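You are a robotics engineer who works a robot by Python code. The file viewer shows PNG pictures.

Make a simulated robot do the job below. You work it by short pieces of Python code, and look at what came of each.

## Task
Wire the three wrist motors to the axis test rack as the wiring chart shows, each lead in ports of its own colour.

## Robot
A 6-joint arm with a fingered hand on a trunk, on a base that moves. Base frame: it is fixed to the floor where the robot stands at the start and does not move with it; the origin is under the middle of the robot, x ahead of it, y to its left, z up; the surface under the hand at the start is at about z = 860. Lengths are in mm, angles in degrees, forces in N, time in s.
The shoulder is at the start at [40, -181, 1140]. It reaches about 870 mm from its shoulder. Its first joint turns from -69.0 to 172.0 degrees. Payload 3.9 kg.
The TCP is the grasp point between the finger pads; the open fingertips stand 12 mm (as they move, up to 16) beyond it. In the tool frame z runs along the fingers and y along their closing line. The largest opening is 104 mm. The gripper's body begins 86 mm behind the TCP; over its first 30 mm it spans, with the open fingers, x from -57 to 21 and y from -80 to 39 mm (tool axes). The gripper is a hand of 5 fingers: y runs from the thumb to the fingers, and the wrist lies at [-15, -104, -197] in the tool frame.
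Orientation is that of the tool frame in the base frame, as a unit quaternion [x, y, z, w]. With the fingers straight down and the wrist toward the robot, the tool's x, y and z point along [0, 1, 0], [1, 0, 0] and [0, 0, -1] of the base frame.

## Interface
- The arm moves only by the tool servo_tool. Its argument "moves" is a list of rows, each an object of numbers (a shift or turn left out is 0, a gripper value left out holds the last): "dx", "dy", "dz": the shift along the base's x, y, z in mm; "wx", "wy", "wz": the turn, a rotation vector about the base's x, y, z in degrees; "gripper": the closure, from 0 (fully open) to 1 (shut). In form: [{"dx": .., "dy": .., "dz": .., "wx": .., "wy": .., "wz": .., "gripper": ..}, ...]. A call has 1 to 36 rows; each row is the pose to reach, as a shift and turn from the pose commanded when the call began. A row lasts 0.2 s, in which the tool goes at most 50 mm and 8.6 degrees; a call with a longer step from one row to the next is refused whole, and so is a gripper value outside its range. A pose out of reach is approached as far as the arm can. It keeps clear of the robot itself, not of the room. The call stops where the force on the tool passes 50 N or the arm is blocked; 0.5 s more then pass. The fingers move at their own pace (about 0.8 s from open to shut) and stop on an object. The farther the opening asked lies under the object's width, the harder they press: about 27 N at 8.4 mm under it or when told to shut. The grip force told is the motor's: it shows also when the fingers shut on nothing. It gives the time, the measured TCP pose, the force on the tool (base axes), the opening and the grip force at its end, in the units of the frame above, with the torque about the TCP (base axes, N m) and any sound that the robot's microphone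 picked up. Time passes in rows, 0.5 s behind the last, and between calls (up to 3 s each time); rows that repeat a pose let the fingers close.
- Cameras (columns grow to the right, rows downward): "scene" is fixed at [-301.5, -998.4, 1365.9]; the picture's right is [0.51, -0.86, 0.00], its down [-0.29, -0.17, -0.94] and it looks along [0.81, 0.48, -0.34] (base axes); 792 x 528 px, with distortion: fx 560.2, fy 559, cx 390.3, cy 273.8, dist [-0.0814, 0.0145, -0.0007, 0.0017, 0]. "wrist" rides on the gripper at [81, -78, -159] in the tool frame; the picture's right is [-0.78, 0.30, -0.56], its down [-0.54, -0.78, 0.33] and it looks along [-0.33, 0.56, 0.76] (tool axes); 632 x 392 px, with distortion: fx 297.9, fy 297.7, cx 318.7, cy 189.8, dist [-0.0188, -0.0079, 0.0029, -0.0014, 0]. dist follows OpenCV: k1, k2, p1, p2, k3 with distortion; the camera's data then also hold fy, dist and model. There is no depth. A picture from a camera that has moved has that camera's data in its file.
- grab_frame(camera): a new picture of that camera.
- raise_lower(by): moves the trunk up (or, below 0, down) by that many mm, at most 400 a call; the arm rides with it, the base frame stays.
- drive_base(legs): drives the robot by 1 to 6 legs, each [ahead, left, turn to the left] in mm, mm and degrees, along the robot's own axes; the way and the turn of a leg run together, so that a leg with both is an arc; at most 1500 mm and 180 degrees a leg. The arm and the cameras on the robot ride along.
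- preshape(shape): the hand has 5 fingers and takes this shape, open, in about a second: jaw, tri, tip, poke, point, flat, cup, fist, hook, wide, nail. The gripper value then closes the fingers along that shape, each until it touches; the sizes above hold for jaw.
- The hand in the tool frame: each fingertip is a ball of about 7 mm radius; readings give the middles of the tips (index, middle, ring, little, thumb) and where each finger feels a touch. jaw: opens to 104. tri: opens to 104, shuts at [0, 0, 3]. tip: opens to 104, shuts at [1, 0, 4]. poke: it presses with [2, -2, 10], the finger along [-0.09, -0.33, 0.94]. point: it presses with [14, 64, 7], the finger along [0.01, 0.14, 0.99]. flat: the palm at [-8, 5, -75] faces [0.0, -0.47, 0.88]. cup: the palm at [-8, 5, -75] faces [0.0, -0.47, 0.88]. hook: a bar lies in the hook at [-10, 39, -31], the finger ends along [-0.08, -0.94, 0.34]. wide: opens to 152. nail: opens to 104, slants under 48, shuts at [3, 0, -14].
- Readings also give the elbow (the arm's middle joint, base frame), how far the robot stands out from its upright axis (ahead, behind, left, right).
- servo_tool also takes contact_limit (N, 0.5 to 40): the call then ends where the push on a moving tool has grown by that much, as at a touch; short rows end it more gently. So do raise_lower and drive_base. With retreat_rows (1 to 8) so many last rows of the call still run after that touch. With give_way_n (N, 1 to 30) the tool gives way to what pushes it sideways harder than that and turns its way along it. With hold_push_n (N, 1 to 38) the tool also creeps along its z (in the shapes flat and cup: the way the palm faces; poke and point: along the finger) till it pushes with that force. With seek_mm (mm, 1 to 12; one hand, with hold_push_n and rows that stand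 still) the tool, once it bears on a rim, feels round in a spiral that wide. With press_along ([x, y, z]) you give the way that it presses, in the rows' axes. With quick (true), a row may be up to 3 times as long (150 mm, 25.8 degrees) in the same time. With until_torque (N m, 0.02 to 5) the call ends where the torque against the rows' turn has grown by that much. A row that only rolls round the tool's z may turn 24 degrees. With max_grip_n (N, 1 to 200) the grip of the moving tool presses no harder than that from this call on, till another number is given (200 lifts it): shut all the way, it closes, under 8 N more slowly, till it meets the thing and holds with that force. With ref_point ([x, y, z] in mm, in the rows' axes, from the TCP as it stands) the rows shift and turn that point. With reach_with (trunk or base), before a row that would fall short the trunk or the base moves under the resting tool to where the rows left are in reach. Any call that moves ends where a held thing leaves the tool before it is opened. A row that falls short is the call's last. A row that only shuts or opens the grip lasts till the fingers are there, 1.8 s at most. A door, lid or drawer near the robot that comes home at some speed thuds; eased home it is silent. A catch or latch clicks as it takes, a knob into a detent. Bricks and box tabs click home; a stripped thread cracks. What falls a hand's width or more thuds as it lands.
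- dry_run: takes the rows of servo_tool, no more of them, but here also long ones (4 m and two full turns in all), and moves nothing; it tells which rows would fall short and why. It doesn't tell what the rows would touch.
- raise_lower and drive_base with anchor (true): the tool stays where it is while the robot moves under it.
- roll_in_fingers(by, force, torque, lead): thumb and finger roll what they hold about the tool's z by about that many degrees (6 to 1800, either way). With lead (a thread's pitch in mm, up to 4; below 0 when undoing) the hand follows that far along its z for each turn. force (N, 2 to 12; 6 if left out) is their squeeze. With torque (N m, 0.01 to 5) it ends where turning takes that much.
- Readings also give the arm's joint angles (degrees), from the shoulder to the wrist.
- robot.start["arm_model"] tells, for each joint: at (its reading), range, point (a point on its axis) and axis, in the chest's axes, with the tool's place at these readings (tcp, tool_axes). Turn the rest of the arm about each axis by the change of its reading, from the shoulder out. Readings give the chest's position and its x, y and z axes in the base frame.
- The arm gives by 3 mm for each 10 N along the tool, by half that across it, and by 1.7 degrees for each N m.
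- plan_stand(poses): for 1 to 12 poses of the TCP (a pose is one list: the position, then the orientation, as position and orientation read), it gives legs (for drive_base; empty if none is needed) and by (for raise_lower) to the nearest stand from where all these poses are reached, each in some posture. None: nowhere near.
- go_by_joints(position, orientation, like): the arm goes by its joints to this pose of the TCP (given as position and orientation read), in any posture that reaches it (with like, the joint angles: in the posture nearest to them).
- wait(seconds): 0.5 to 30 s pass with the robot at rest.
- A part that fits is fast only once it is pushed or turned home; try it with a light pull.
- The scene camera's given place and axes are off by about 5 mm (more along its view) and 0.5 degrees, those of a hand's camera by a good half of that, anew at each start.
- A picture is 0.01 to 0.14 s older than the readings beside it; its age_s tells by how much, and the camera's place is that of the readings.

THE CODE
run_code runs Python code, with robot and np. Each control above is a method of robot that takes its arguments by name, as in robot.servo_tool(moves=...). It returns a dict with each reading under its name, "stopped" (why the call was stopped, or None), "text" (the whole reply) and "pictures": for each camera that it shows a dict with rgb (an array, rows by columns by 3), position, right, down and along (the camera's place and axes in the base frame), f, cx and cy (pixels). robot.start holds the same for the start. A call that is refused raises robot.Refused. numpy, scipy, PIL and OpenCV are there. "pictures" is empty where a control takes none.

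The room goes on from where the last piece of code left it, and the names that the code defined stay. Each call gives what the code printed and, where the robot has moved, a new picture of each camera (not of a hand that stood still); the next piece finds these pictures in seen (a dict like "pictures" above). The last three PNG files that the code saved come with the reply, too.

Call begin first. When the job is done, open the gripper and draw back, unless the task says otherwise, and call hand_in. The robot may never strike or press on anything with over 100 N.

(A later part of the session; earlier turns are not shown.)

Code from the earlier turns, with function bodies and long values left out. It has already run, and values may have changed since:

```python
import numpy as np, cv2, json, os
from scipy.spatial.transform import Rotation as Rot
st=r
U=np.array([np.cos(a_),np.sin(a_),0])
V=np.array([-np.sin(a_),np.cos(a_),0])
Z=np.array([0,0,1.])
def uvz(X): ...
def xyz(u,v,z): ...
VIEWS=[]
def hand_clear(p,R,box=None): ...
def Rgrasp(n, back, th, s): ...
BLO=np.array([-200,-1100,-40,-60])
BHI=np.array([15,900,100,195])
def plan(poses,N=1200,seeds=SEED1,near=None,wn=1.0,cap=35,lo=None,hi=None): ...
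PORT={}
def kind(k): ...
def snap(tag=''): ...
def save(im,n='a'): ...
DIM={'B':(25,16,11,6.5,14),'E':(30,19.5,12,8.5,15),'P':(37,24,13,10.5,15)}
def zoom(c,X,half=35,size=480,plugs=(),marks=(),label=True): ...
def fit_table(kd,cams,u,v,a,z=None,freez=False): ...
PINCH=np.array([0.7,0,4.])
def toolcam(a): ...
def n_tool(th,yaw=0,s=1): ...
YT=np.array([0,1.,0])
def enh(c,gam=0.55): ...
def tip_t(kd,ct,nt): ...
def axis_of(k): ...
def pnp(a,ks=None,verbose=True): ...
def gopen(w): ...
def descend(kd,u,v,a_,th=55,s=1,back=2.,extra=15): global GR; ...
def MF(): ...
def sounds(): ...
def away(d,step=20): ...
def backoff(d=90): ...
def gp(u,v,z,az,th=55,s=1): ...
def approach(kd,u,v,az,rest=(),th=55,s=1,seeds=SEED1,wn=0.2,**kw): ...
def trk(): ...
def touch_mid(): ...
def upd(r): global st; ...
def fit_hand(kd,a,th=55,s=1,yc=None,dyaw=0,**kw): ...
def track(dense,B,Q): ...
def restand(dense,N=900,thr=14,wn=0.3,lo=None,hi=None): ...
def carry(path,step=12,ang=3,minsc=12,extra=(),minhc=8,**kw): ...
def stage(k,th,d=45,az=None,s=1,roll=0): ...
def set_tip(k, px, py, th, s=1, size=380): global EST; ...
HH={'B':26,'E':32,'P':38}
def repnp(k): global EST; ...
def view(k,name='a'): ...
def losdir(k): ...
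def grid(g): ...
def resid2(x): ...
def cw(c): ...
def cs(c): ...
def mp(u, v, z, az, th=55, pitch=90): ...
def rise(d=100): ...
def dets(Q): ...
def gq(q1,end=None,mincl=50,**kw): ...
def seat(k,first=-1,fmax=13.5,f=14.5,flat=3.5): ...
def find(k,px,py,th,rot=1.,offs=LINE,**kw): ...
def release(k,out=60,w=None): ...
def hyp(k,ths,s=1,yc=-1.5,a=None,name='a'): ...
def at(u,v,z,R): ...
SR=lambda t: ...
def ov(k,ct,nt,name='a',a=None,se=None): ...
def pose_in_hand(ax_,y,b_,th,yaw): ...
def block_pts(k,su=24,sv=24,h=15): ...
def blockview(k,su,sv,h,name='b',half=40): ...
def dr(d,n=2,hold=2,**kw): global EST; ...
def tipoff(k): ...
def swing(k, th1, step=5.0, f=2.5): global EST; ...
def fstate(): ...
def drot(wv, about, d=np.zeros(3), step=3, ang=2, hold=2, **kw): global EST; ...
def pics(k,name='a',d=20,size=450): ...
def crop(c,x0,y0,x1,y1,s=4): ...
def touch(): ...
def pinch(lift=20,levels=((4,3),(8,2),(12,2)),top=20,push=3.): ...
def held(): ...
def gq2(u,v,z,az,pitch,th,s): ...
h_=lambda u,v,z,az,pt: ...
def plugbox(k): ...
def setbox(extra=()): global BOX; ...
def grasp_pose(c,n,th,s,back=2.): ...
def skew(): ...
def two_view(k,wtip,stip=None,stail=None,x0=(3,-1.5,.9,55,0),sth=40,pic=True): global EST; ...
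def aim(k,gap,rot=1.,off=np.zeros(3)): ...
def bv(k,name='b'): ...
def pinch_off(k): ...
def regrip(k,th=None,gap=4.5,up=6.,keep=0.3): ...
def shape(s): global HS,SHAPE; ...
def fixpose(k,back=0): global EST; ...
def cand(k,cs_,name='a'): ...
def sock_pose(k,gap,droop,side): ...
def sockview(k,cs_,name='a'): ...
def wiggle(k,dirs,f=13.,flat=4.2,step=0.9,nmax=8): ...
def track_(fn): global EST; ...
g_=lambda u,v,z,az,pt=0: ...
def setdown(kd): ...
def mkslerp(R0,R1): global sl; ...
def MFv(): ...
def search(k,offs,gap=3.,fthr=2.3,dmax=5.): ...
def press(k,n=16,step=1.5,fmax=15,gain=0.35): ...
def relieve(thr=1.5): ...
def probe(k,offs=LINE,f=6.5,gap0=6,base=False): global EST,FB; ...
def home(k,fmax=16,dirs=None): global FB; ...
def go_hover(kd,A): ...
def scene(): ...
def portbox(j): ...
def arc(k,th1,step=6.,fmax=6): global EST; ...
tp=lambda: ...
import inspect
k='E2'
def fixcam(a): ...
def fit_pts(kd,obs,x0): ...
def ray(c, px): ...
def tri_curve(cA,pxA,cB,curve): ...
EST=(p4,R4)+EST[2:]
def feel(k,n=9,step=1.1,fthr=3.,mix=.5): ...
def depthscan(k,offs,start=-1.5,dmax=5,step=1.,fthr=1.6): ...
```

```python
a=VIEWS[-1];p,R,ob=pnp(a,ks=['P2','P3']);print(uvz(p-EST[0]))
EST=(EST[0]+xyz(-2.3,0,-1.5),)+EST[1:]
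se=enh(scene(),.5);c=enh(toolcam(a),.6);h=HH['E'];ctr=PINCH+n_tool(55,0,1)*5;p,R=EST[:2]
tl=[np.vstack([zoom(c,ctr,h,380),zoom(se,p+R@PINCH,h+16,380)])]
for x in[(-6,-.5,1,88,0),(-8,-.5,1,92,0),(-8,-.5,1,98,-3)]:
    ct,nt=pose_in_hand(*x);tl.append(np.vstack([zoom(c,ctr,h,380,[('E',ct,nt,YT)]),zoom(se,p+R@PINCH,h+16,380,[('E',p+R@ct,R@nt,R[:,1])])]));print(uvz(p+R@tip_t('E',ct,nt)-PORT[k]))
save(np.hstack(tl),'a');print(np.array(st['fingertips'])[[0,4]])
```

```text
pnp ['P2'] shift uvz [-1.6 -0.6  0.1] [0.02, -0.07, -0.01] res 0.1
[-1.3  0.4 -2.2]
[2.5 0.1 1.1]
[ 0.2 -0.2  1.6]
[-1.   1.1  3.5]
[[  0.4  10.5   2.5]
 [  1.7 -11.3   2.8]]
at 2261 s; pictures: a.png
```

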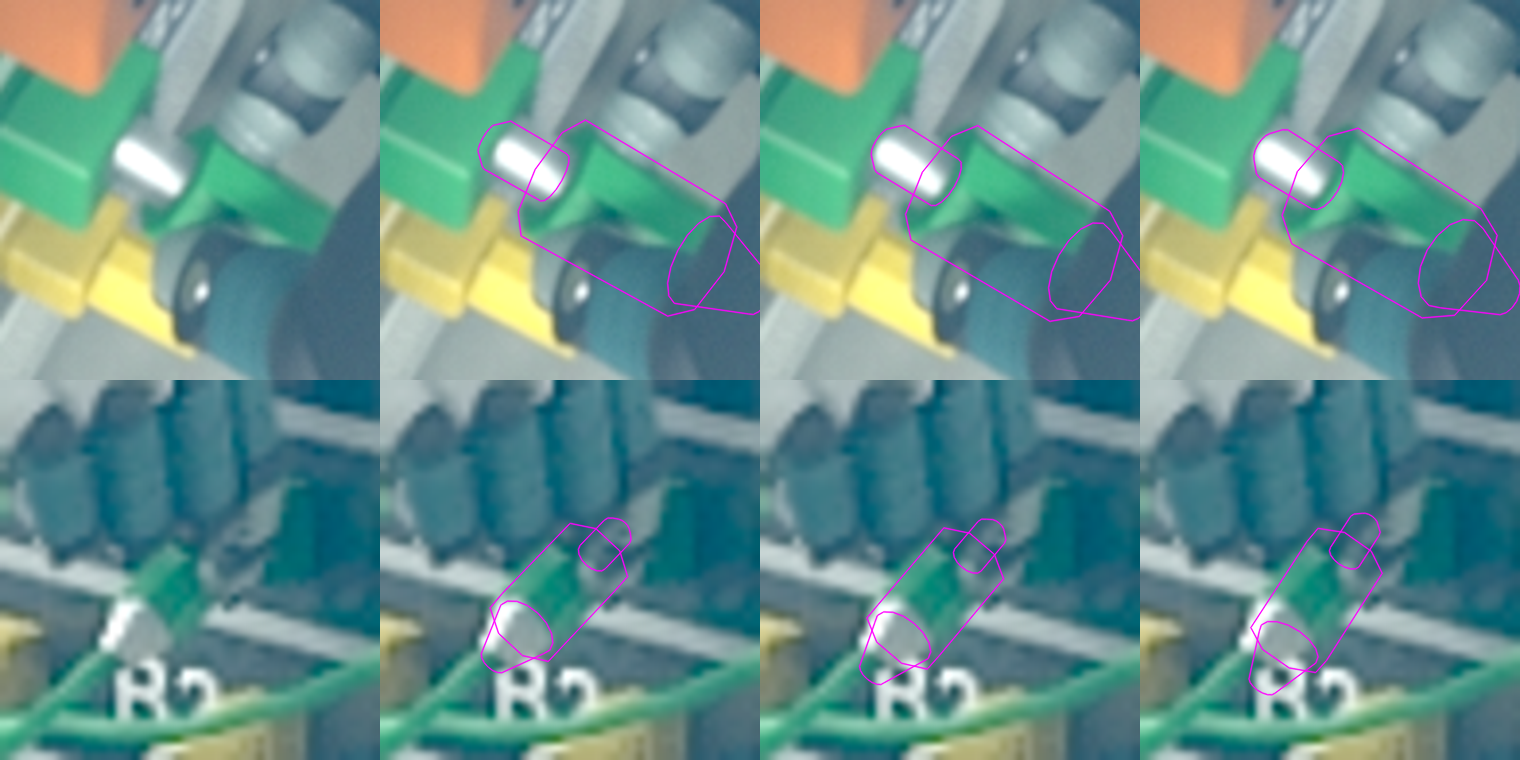

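```python
EST=EST[:2]+pose_in_hand(-6,-.5,1,86,0)
def row(d,**k_): return dict(dx=float(d[0]),dy=float(d[1]),dz=float(d[2]),**k_)
rows=[row(xyz(*d)) for d in((0,0,3),(.5,0,6),(2.5,0,7.5),(5,0,7),(5,0,7),(5,0,7))]
track_(lambda:upd(robot.servo_tool(moves=rows,contact_limit=5)));print(MF(),st['stopped'],touch(),st['grip_width'],sounds())
EST=EST[:2]+pose_in_hand(-6,-.5,1,68,0)
bv(k)
```

```text
[-4.5  1.6 -0.6] stopped in row 5: the force on the tool changed by as much as was asked; the commanded pose now lies on the row's line, as far along as the tool got ['touch: [[0.7, 9.8, 4.2], -, -, -, [0.6, -8.6, 2.9]]'] 9.8 []
at 2263 s; pictures: scene, wrist, b.png
```

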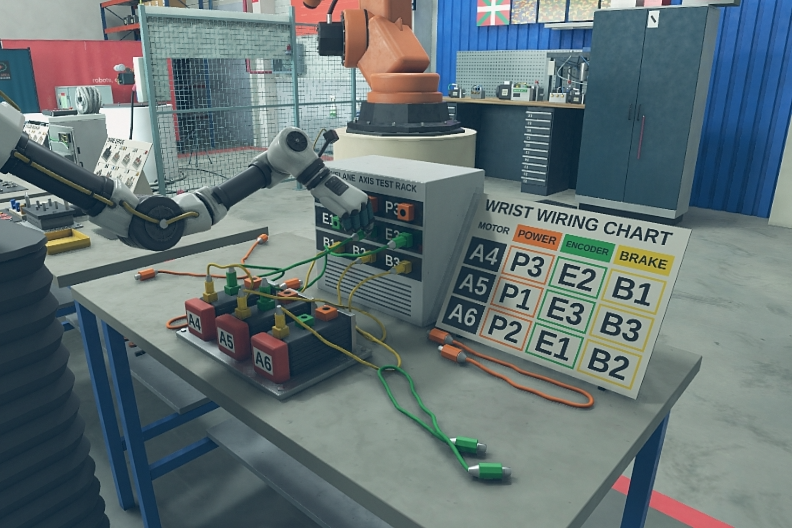

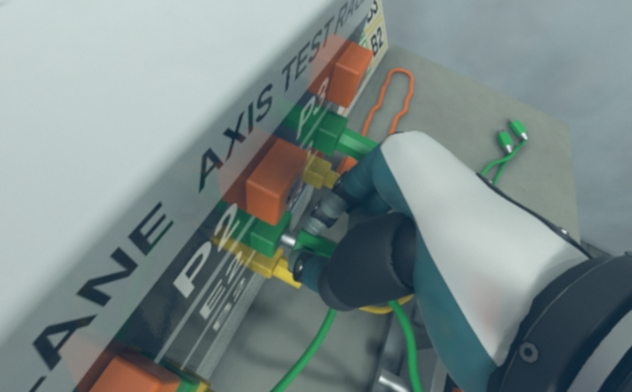

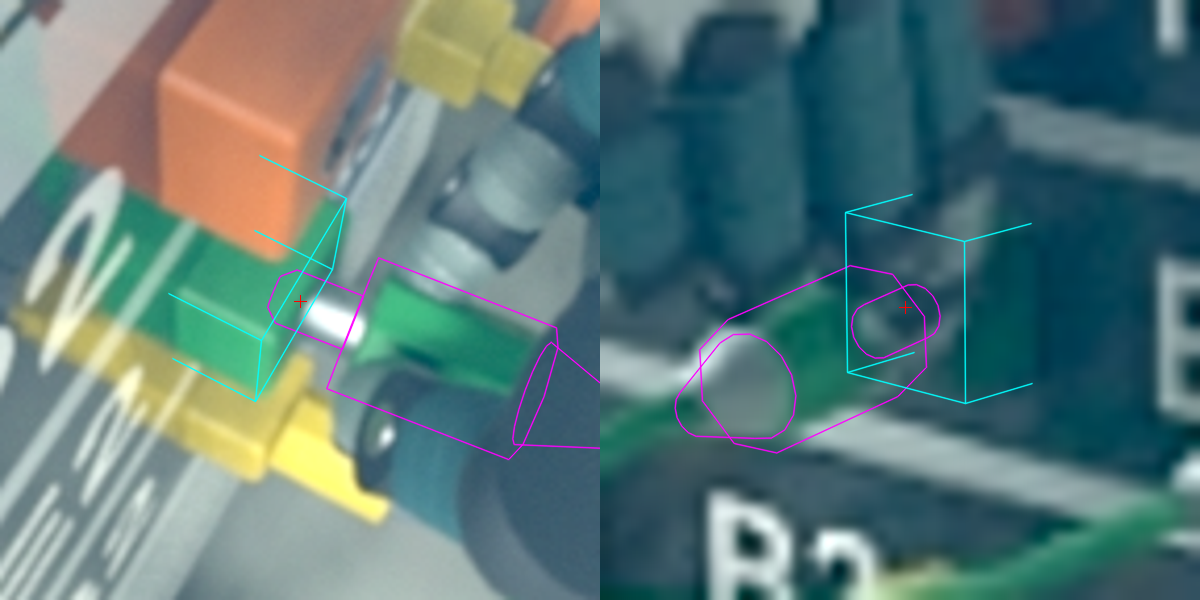

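```python
EST=(EST[0]-1.5*U,EST[1])+pose_in_hand(-9,-.5,1,66,0)
drot(-6*Z,PORT[k]+2*U,xyz(.5,0,0),step=2,ang=2,hold=2);print(MF())
FB=np.zeros(3);track_(lambda:press(k,5,step=1.4,fmax=6));print(touch(),st['grip_width']);bv(k)
```

```text
[-2.8  0.2 -2.1]
0.5:5.2(0.7,-1.7) 2.7:6.9(0.6,-0.6)
['touch: [[1.5, 9.6, 2.7], -, -, -, [-0.4, -10.3, 2.0]]'] 11.4
at 2266 s; pictures: scene, wrist, b.png
```

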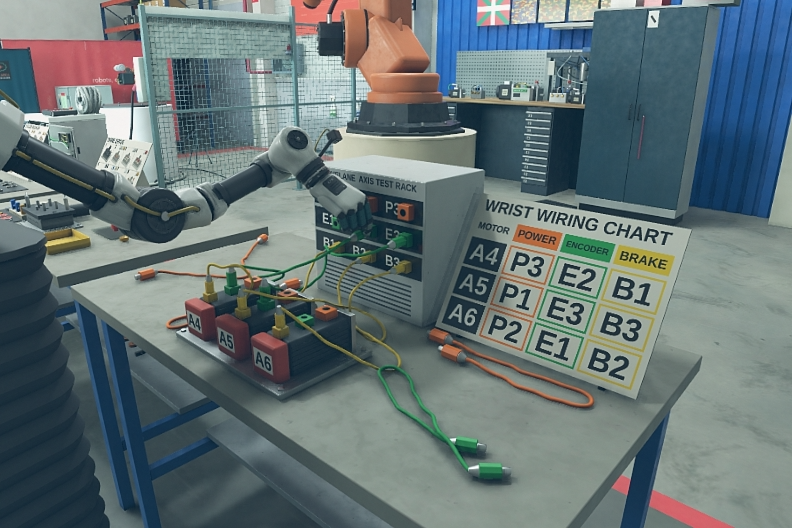

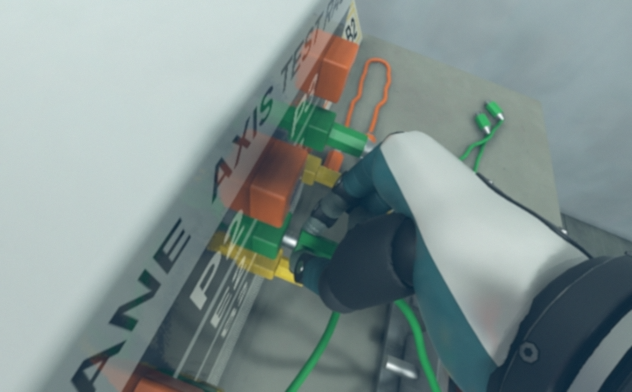

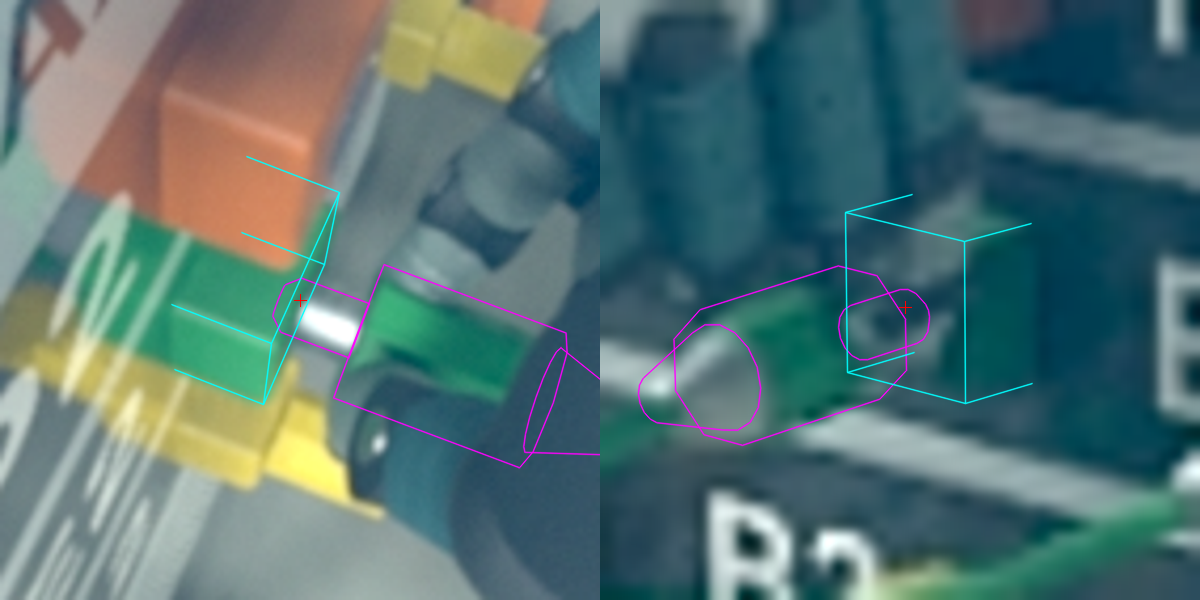

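```python
track_(lambda:wiggle(k,[Z],f=5,flat=4.,step=.9,nmax=5));print(touch(),st['grip_width']);bv(k)
```

```text
[0. 0. 1.] -1.4:3.9(-1.2,0.1) 0.3:3.6(-2.0,0.5) 0.6:4.5(-2.3,1.0) 0.6:3.8(-3.5,1.0) 2.1:4.5(-4.1,1.4)
['touch: [[0.7, 9.5, 3.1], -, -, -, [-0.3, -8.6, 2.2]]'] 11.0
at 2269 s; pictures: scene, wrist, b.png
```

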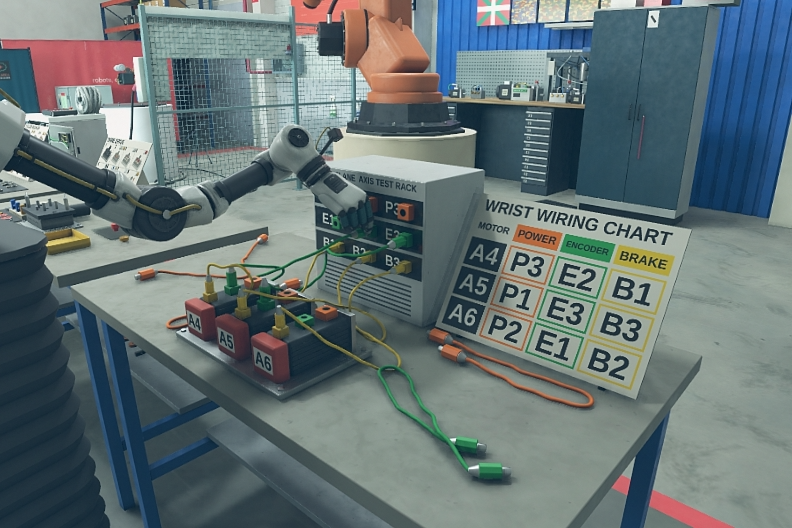

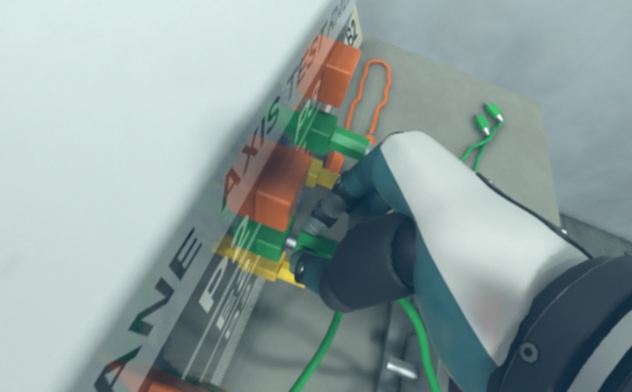

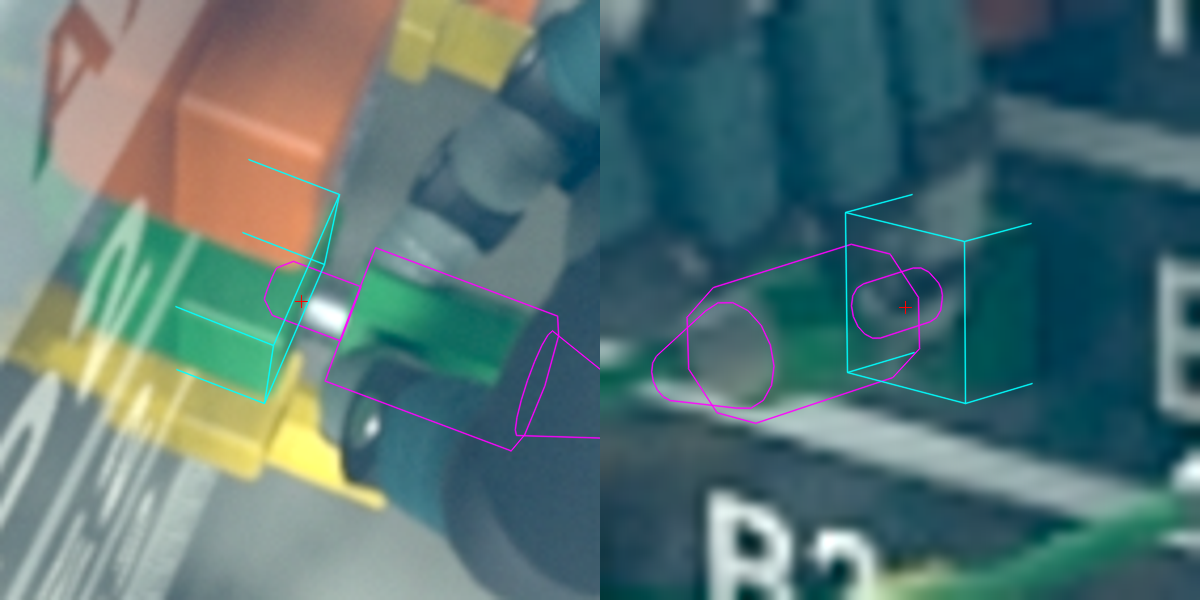

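```python
F=dr(xyz(1.5,-.3,-1.5),1,hold=2);print(uvz(F))
F=dr(xyz(1.2,0,-1.),1,hold=2);print(uvz(F));print(touch(),st['grip_width']);bv(k)
```

```text
[-6.5 -0.3 -2.2]
[-8.5  0.  -1.4]
['touch: [[0.8, 10.3, 3.3], -, -, -, [0.2, -10.0, 2.3]]'] 11.0
at 2271 s; pictures: scene, wrist, b.png
```

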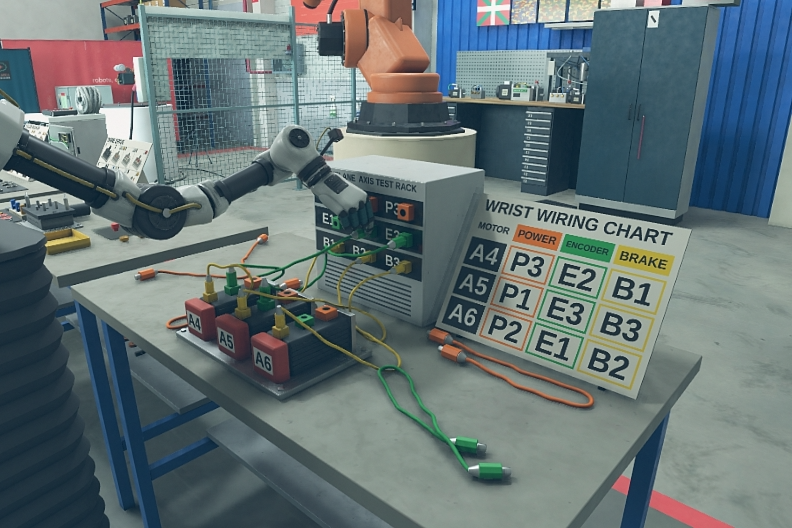

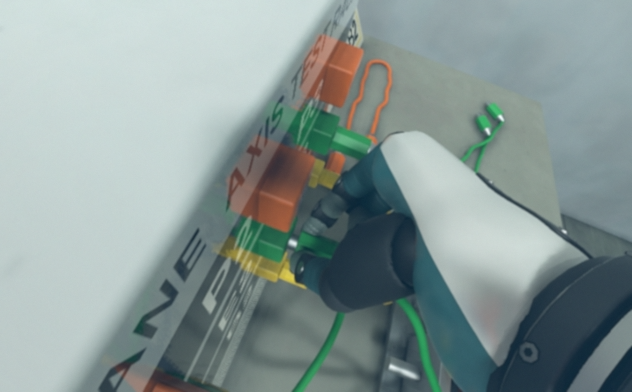

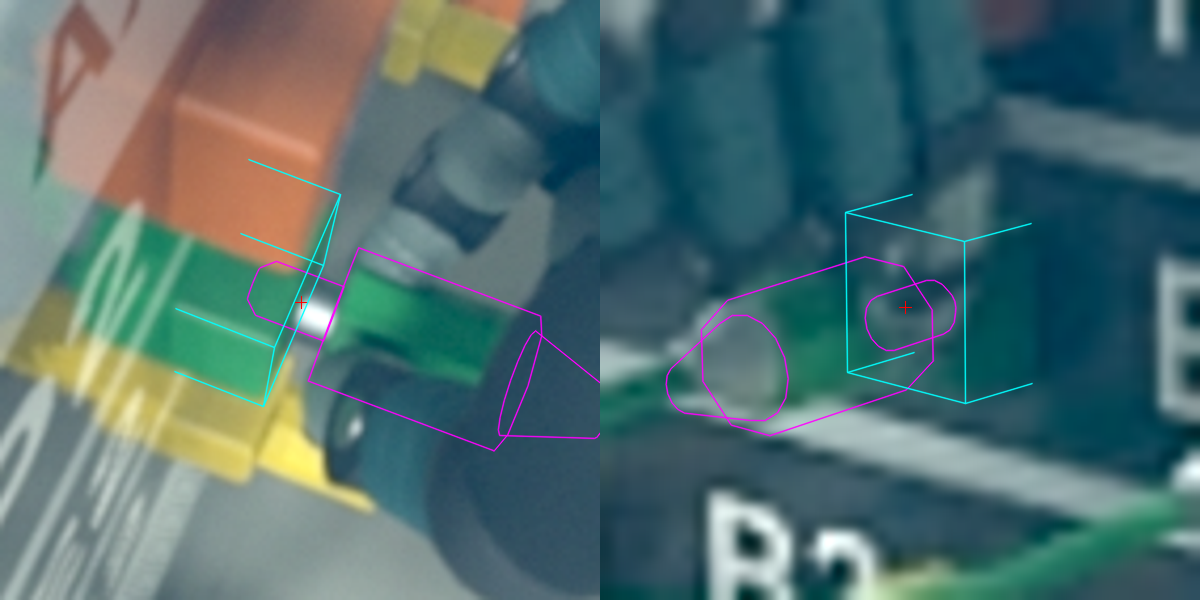

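```python
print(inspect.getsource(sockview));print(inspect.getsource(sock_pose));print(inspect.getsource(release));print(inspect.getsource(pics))
dr(xyz(-3.5,0,0),2,hold=1);print(MF())
W=20
upd(robot.servo_tool(moves=[{'gripper':gopen(w)} for w in(W-4,W,W+4,W+8,W+10,W+10)]));print(MF(),sounds())
dr(xyz(-26,0,12),4,hold=1)
fixpose(k);sockview(k)
```

```text
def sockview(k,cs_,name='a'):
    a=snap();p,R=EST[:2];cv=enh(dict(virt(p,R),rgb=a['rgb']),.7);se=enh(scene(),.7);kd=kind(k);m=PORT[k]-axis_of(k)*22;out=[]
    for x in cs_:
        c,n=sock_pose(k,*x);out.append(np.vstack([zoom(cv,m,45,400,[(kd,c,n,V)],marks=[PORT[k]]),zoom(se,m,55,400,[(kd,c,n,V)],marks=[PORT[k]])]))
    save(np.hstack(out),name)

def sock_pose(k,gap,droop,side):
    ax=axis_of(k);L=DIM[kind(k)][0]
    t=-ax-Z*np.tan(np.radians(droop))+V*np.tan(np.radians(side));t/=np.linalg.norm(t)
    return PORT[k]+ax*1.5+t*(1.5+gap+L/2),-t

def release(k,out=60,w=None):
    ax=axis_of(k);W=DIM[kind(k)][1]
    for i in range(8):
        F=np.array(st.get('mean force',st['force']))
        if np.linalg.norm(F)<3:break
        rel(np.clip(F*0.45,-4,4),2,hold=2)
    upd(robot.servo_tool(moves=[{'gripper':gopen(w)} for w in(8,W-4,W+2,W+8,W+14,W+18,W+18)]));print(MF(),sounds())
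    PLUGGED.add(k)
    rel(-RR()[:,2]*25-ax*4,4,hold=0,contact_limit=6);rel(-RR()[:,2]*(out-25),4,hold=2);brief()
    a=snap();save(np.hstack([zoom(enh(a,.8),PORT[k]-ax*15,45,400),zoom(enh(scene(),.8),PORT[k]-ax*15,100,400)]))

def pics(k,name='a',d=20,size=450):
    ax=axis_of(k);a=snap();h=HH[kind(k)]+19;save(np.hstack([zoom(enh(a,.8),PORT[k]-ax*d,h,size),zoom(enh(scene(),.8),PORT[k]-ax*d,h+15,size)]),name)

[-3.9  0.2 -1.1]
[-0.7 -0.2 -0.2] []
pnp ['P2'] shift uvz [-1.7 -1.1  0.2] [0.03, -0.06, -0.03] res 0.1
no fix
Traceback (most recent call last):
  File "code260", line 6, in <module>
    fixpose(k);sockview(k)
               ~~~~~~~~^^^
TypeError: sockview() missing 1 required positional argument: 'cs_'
at 2275 s; pictures: scene, wrist
```

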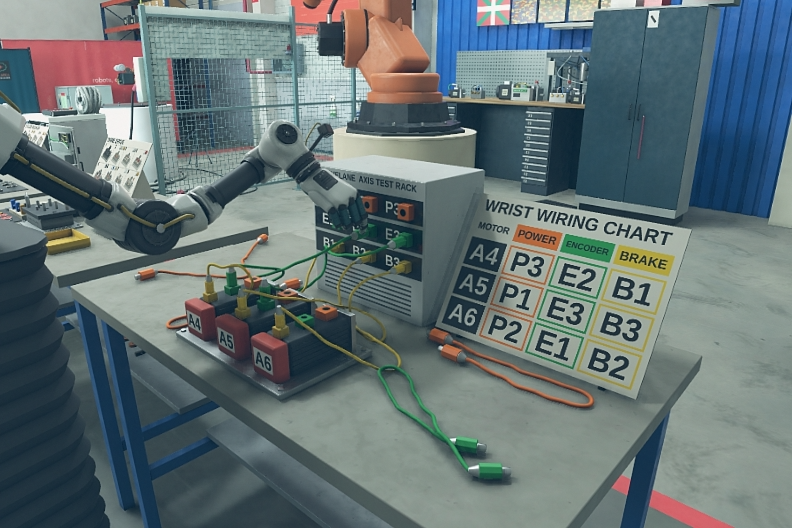

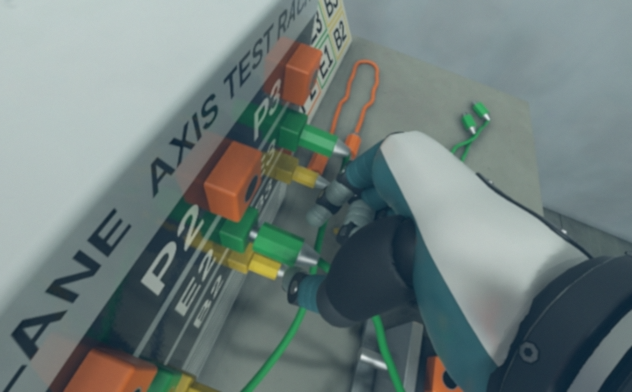

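```python
a=snap();p,R,ob=pnp(a,ks=['P2','P3']);print(uvz(p-EST[0]));EST=(p,R)+EST[2:]
sockview(k,[(5,0,0),(5,4,0),(5,8,0)]);print(uvz(pinch_off(k)))
```

```text
pnp ['P2'] shift uvz [-1.7 -1.1  0.2] [0.03, -0.06, -0.03] res 0.1
[3.3 0.2 0.7]
[-38.4  -0.8  11.8]
at 2275 s; pictures: a.png
```

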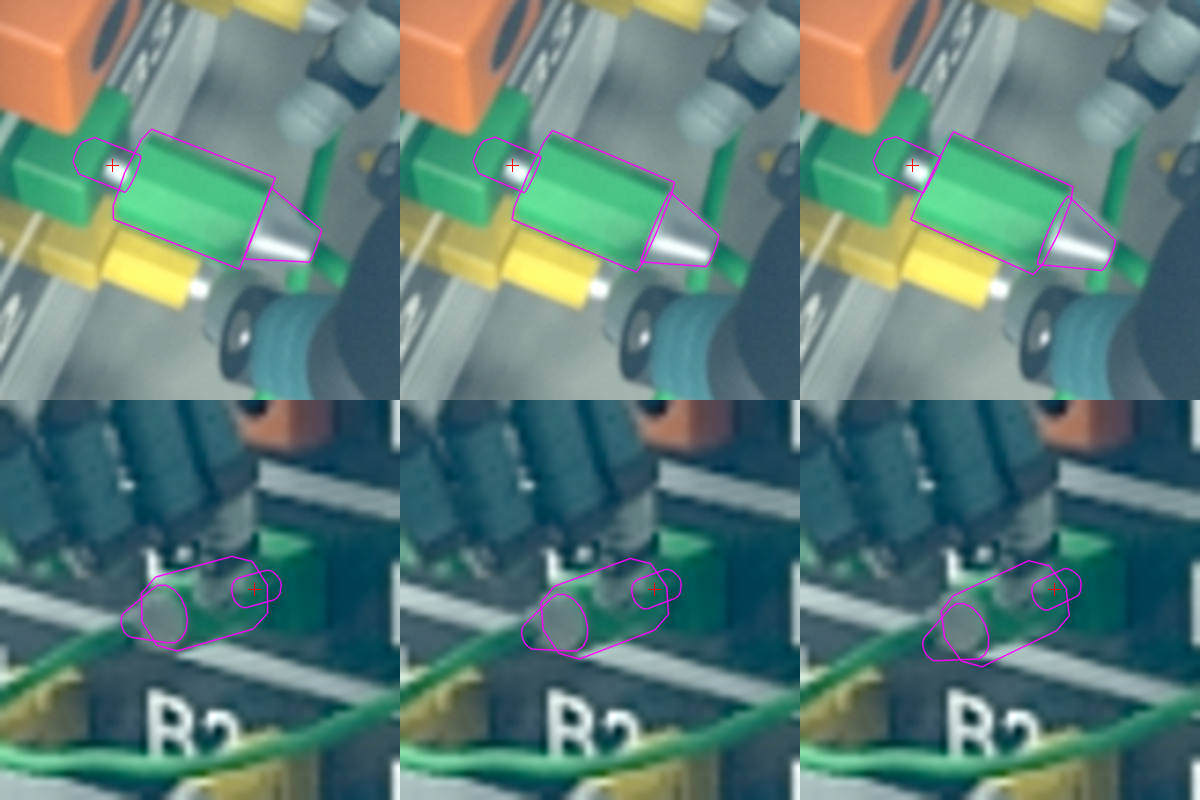

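```python
def conegrip(k,th,gap,droop=0,side=0,up=6.,az=None,dz=-.5):
    ax=axis_of(k);kd=kind(k);L,W=DIM[kd][:2];p,R=EST[:2]
    if k[0]=='A': zb=-R[:,2]+ax*(R[:,2]@ax);zb/=np.linalg.norm(zb);tgt=PORT[k]-ax*(gap+L+up)
    else: zb=Z;c,n=sock_pose(k,gap,droop,side);tgt=c-n*(L/2+up)+dz*Z
    R1=Rgrasp(ax,zb,th,1);m=np.array([.3,0,3.8]);print('clear',hand_clear(tgt-R1@m+ax*10,R1))
    drot(np.degrees(Rot.from_matrix(R1@R.T).as_rotvec()),p+R@m,tgt-(p+R@m),step=4,contact_limit=4);print(MF(),st['stopped'])
    for f,n in((4,4),(8,2)):
        upd(robot.servo_tool(moves=[{'gripper':1}]*n,max_grip_n=f));print(f,st['grip_width'],st['grasp_force'],MF(),*skew(),touch())
    pics(k)
conegrip(k,58,5.5,2,0)
```

```text
clear (np.float64(33.83726059321085), 4)
[-0.1  0.   0.1] None
4 12.2 3.2 [-0.2 -0.4 -0.1] [ 2.4 23.3  2.6] [ 0.4 -1.   3. ] ['touch: [[2.6, 7.2, 6.0], -, -, -, [-0.2, -7.6, 4.2]]']
8 9.0 3.5 [-0.9 -1.5  0.4] [ 1.2 23.3  1.4] [ 1.  -1.   3.6] ['touch: [[2.0, 7.5, 6.5], -, -, -, [-0.5, -7.2, 5.7]]']
at 2279 s; pictures: scene, wrist, a.png
```

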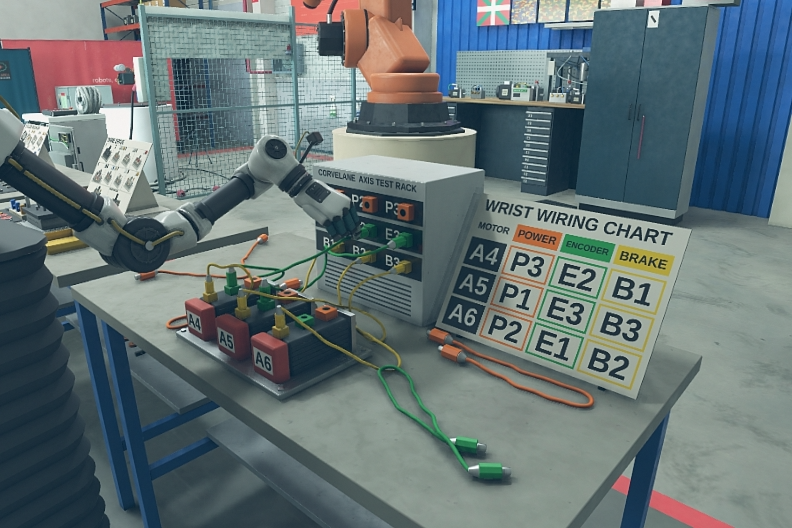

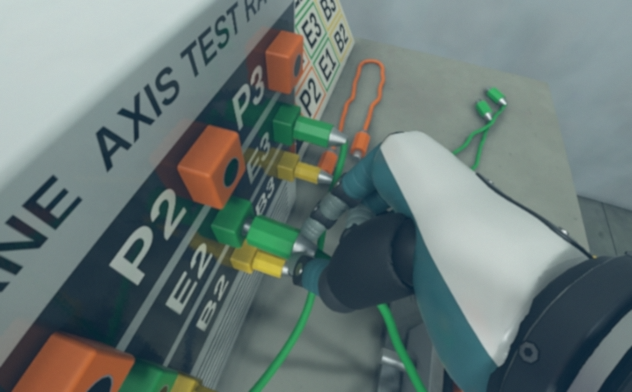

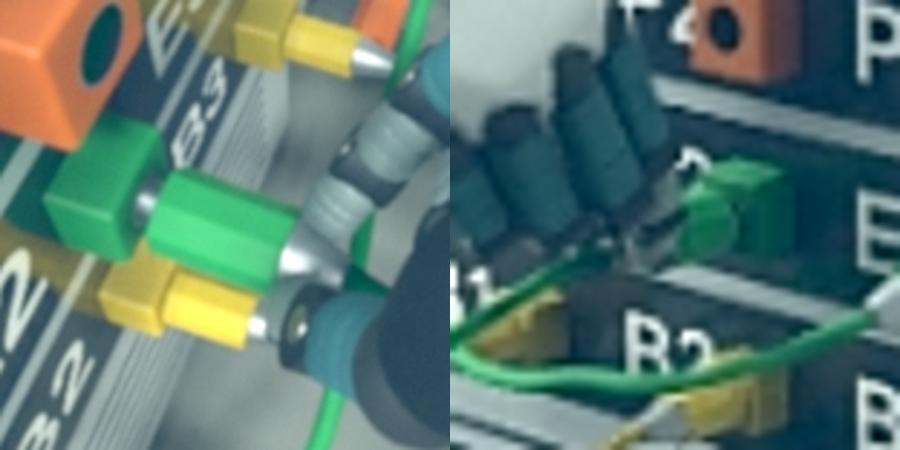

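```python
upd(robot.servo_tool(moves=[{'gripper':gopen(22)}]*2));dr(-2.*Z,1,hold=1)
for f,n in((4,4),(8,2)):
    upd(robot.servo_tool(moves=[{'gripper':1}]*n,max_grip_n=f));print(f,st['grip_width'],st['grasp_force'],MF(),*skew(),touch())
ok=home(k,dirs=[Z,V,-V,-Z]);print(ok)
```

```text
4 7.1 3.1 [-0.5 -0.8 -0.1] [ 1.4 24.6  1. ] [ 0.4 -1.6  4.5] ['touch: [[3.8, 7.4, 6.5], -, -, -, [0.4, -7.9, 5.7]]']
8 9.5 7.7 [-1.5 -1.4  0.1] [ 2.1 25.2  1.9] [ 0.8 -1.   3.2] ['touch: [[2.6, 6.8, 4.4], -, -, -, [1.1, -8.9, 4.4]]']
[-2.5 -0.9  0.2] [ 0.8 21.4  3.6] [ 0.7 -0.5  2.8]
-0.3:4.2(-1.3,1.4) 0.1:6.4(-1.4,1.0) 2.3:8.8(-0.2,-0.2) 3.5:11.1(-0.7,-0.2) 3.6:12.2(-0.8,-0.3) 4.1:13.8(-1.0,0.6) 4.6:15.6(-0.9,1.3) 7.9:12.4(-0.9,0.7) ['heard: snap']
[ 1.8 24.   0.9] [ 0.6 -1.   3.6] ['touch: [[2.7, 8.9, 6.3], -, -, -, [1.8, -8.7, 5.2]]']
[-0.6 -0.2  0.2] []
p [595.1, -356.2, 1099.6] F [0.02, 0.37, -0.41] T [0.01, 0.01, 0.02] w 38.3 gf 0.0 q [36.5, 9.1, 0.0, 85.3, -32.6, -93.9, 95.6] 
True
at 2300 s; pictures: scene, wrist, a.png
```

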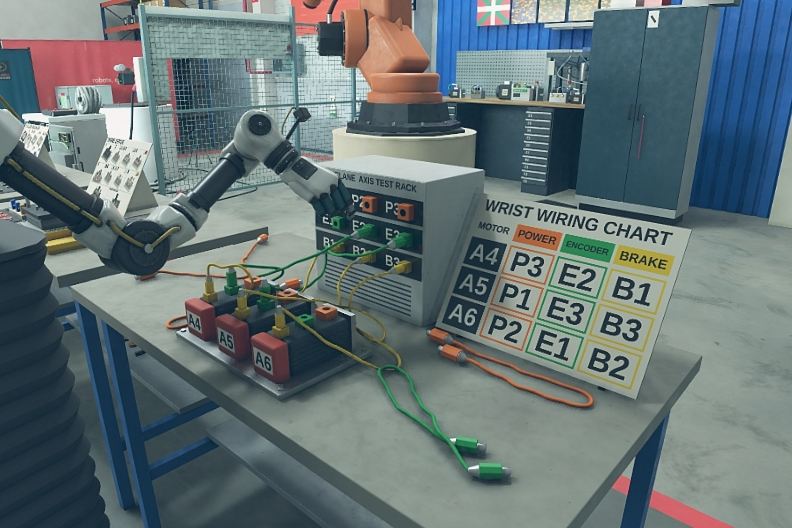

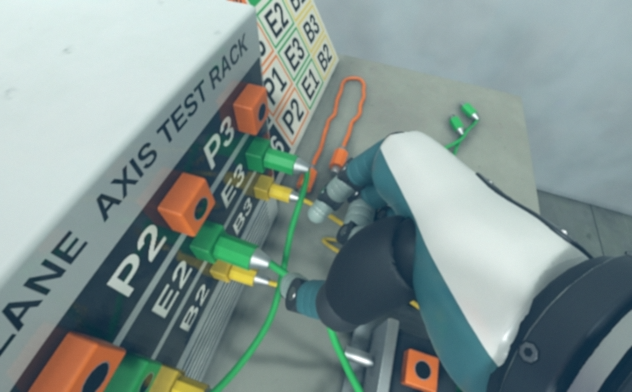

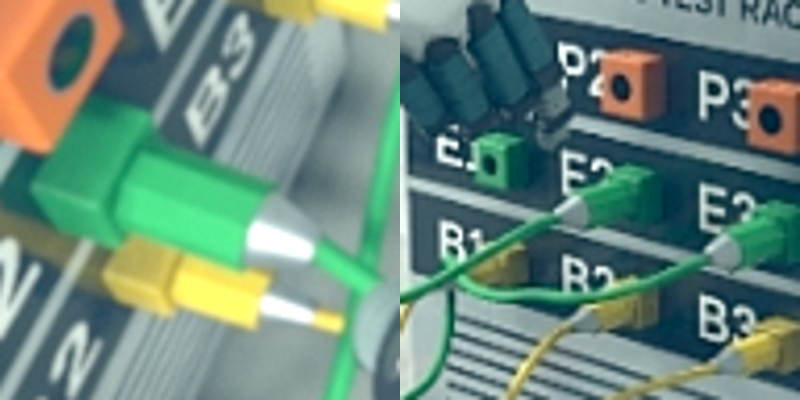

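```python
se=scene()
for g in((470,-680,-60),(450,-750,-60)):
    x,_=fit_table('E',[se],*g);print(x)
print(BLO,BHI)
```

```text
[ 465.1 -676.2  -58.8  871. ]
[ 440.9 -732.1  -47.1  871. ]
[ -200 -1100   -40   -60] [ 20 900 100 195]
at 2300 s; pictures: none, as the robot has not moved
```

```python
setbox();k='A6E'
print([(az,int(hand_clear(*stage(k,52,-16,az))[0])) for az in range(0,360,15)])
import time;t0=time.time()
for g in((465,-676,-59),(441,-732,-47)):
    for th in(50,):
        A=approach('E',*g,th=th,s=1,N=2500)
for az in(165,180,285,300,315,330):
    print(az,end=' ');plan([stage(k,52,60,az),stage(k,52,20,az),stage(k,56,-22,az)],N=1500,wn=.1)
print(time.time()-t0)
```

```text
[(0, 5), (15, 19), (30, 18), (45, 16), (60, -6), (75, 0), (90, 4), (105, 0), (120, -1), (135, -2), (150, 0), (165, 10), (180, 12), (195, 4), (210, -5), (225, -5), (240, -1), (255, 0), (270, 7), (285, 15), (300, 19), (315, 12), (330, -7), (345, 16)]
hand clear [ 8. 12.]
stand [  7.4  17.2  -2.3 118.8] score 20.0 q0 [ 46.   32.2   0.   53.  -29.4 -94.7 133.7] q1 [ 43.   29.3   0.   41.8 -30.6 -84.3 143.1]
hand clear [ 8. 12.]
stand [20.  56.1 -0.1 88.5] score 30.9 q0 [ 36.7  51.    0.   58.5  -7.9 -83.6 123.6] q1 [ 32.8  46.3   0.   49.6 -11.5 -73.2 130.7]
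165 stand [-94.1  88.1  -6.7 178.8] score 48.7 q0 [ 25.4  34.5   0.   94.9  66.7 -66.  -95.4] q1 [  19.7   30.9    0.    87.8   69.4  -55.6 -109.6]
180 stand [-131.2   -5.5    2.4  189.2] score 48.3 q0 [  22.7   38.6    0.    94.8   75.9  -66.5 -101.8] q1 [  17.7   34.4    0.    86.9   78.7  -57.9 -117.2]
285 stand [  20.  -649.7   70.7   95.6] score 32.8 q0 [  20.1   67.5    0.   101.5  125.4  -82.2 -123.9] q1 [  11.6   62.1    0.    97.5  122.6  -78.4 -137. ]
300 stand [  19.7 -425.4   48.2   12.4] score 21.5 q0 [-22.  119.    0.   93.1  -8.6  92.7 -11.2] q1 [-35.4 118.3   0.   92.3  -6.7  86.6 -24.5]
315 stand [  -7.7 -180.7   45.1  113.1] score -3.6 q0 [ -21.8  106.4    0.    86.7  148.3 -113.8  158.6] q1 [ -57.1  122.5    0.    74.5  164.  -101.   130.3]
330 stand [ 18.   93.1   8.4 193.2] score -99.0 q0 [0. 0. 0. 0. 0. 0. 0.] q1 [0. 0. 0. 0. 0. 0. 0.]
15.243904829025269
at 2300 s; pictures: none, as the robot has not moved
```

```python
g=(441,-732,-47)
mkslerp(gp(0,0,0,20,50)[1],mp(0,0,0,180,52)[1])
def mkpath(g,k,az_h=172):
    return [gp(g[0],g[1]+20,960,g[2]+8,50),gp(455,-600,1040,-20,50),gp(460,-480,1110,5,50),at(465,-420,1130,SR(.1)),at(470,-380,1130,SR(.5)),at(476,-340,1120,SR(.9)),stage(k,52,35,az_h)]
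path=mkpath(g,k)
print([int(hand_clear(*x)[0]) for x in path])
A=approach('E',*g,rest=path[:2],th=50,s=1,N=2500)
for i in range(1,len(path)-1): print(i,end=' ');plan(path[i:i+2],N=800,wn=.1)
plan(path[2:]+[stage(k,56,-22,172)],N=1500,wn=.1)
```

```text
[97, 177, 167, 149, 131, 128, 42]
hand clear [ 8. 12.]
stand [ 20.  -59.6 -18.4 150.7] score 28.8 q0 [ 44.   14.3   0.   58.9 -37.9 -83.1 122.3] q1 [ 28.4   6.5   0.   94.3 -31.6 -84.6  96.5]
1 stand [-15.4 155.8  -7.3 195. ] score 47.7 q0 [ 38.2  37.2   0.   49.9  -8.7 -55.3 104.4] q1 [ 19.2  47.9   0.   90.6  16.7 -67.3  93. ]
2 stand [-84.7 196.7  -9.7 190. ] score 55.6 q0 [ 46.1  32.7   0.   59.9   7.  -59.4  74.4] q1 [ 37.6  37.3   0.   75.6  27.  -56.2  48.6]
3 stand [-200.     4.6    2.5  181.9] score 48.6 q0 [ 35.9  25.6   0.   85.5   1.3 -66.3  65.8] q1 [ 28.2  33.2   0.   91.5  36.1 -42.7  -6.7]
4 stand [-200.   -43.7    2.4  195. ] score 48.1 q0 [ 27.1  25.4   0.   94.5  27.2 -44.6  -5.2] q1 [ 37.5  29.    0.   85.2  65.2 -66.9 -87. ]
5 stand [-189.8  -28.4    5.9  195. ] score 53.1 q0 [ 31.   39.1   0.   89.6  72.3 -61.9 -84.1] q1 [ 26.   30.5   0.   86.9  61.4 -60.8 -98.2]
stand [-189.1   25.1   -0.8  195. ] score 44.5 q0 [ 42.5  22.    0.   69.3 -11.7 -69.3  89.2] q1 [  33.    24.6    0.    67.5   68.8  -57.9 -121.7]
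at 2300 s; pictures: none, as the robot has not moved
```

```python
rise(90)
go_hover('E',A)
descend('E',*g,th=50,s=1,back=1.)
```

```text
path score 13.0 endq [  46.5   10.4    0.    85.8  -32.2 -102.    88.8] hand clear [71.  0.]
repose clear 70 ['D', 'H', 'J', 'T']
  q err 0.2
p [287.1, -801.2, 1023.9] F [0.1, 0.74, -0.33] T [0.0, -0.02, 0.03] w 38.3 gf 0.0 q [43.0, 14.4, 0.0, 61.1, -38.0, -84.3, 121.4] 
base [ 19.7 -56.9 -17.9 150.5]
path score 31.6 endq [ 40.   11.6   0.   45.4 -42.6 -71.6 136.1] hand clear [48. 12.]
plug [ 442.1 -733.9  -51.1  871. ]
plug [ 441.  -734.1  -51.   871. ]
at 2315 s; pictures: scene, wrist, a.png
```

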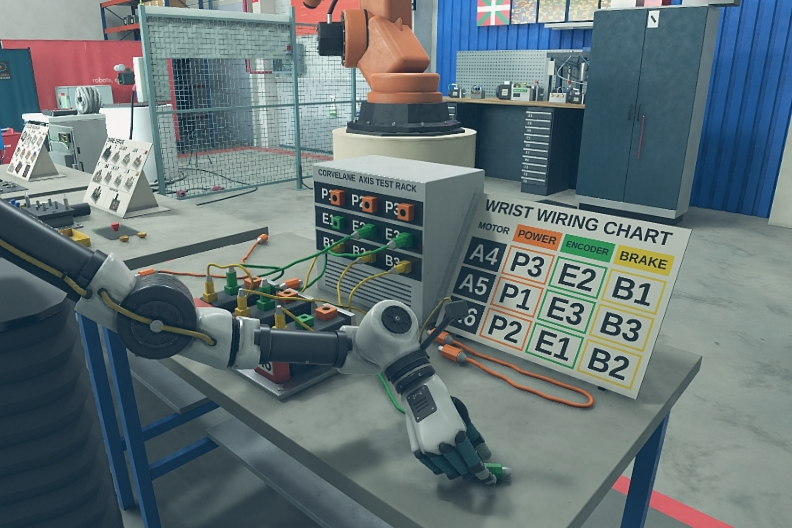

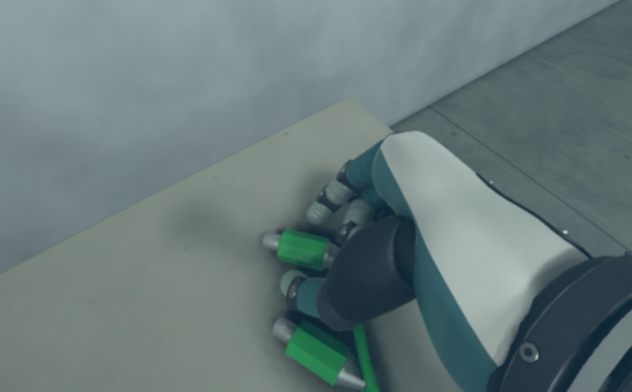

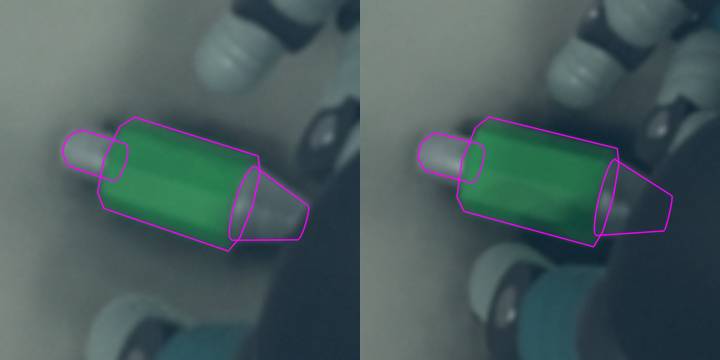

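```python
pinch(top=14,push=0)
```

```text
touch z [868.5 903.1 871.9] ['touch: [[-5.3, 25.8, 10.5], -, -, -, -]'] [0.2, -0.6, 1.7]
4 13.7 3.6 873.7 [ 1.7 30.3  2.3] [ 0.8 -2.5  3.8]
8 13.8 8.0 873.6 [ 1.2 30.1  2.1] [ 1.  -2.3  3.8]
12 10.8 12.5 873.6 [ 0.7 29.   1.9] [ 0.8 -2.9  3.8]
13.0 12.8 13.3 878.0 [ 0.6 28.3  1.9] [ 1.1 -2.6  3.6]
14 12.9 14.0 877.9 [ 0.6 28.3  1.9] [ 1.1 -2.6  3.6]
[ 3.7 28.7  1.8] [ 2.6 -2.3  3.6]
p [286.7, -804.8, 896.0] F [-0.15, 0.26, 0.1] T [0.02, -0.03, -0.01] w 11.9 gf 14.4 q [42.6, 12.5, 0.0, 38.4, -42.0, -69.8, 141.5] 
   > touch: [[3.5, 7.6, 5.3], -, -, -, [1.7, -12.3, 3.1]]
in hand [ 2.  -3.9  1.  49.9 -1.1]
['touch: [[2.4, 8.1, 3.8], -, -, -, [1.2, -12.4, 2.3]]'] 12.2 14.2
at 2329 s; pictures: scene, wrist, a.png
```

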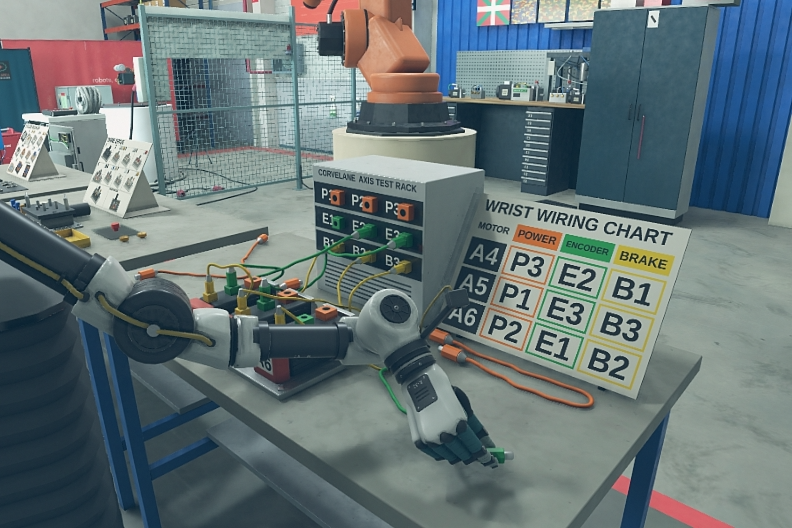

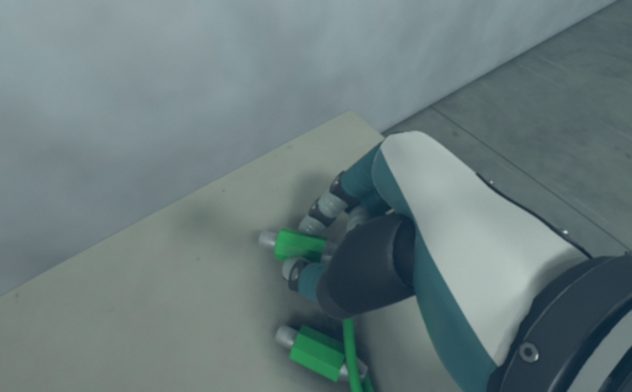

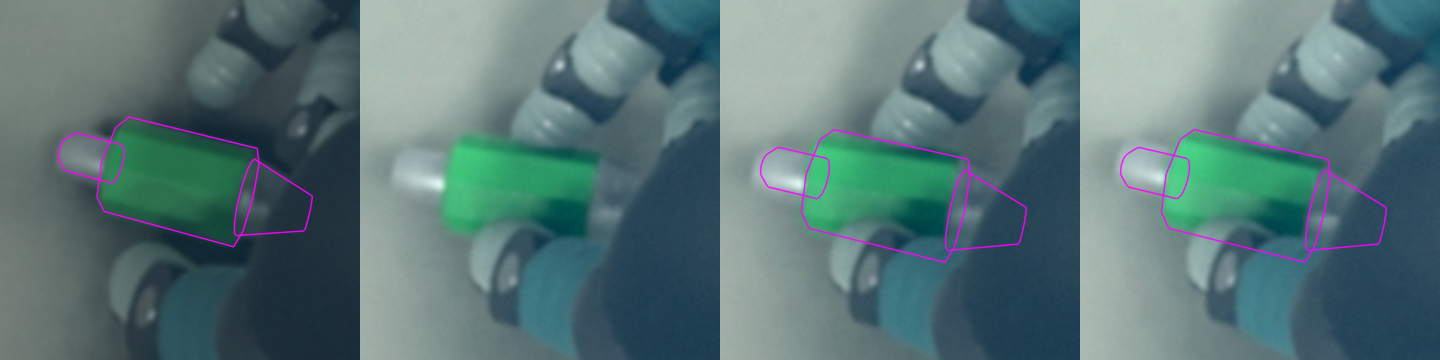

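```python
path=mkpath((441,-734,-51),k)
ok=carry(path[:3],extra=path[3:]+[stage(k,56,-22,172)],minsc=18,thr=24,minhc=2);print(ok,touch(),st['grip_width'])
```

```text
restand [-44.2  49.5 -15.  195. ] covers 27 / 27 score 36.1
anchor score 22.1 1 ((0, 1), (2,), (3,)) [ 32.2  15.1   0.   92.8  -8.8 -78.1  80.1]
base [-42.1  40.5 -14.9 197.6] drift [ 0.4 -2.7 -1. ] q [31.5, 14.8, 0.0, 94.4, -9.3, -78.6, 80.0] w 11.5
True ['touch: [[0.2, 6.2, 4.3], -, -, -, [-1.1, -11.6, 2.7]]'] 11.5
at 2342 s; pictures: scene, wrist
```

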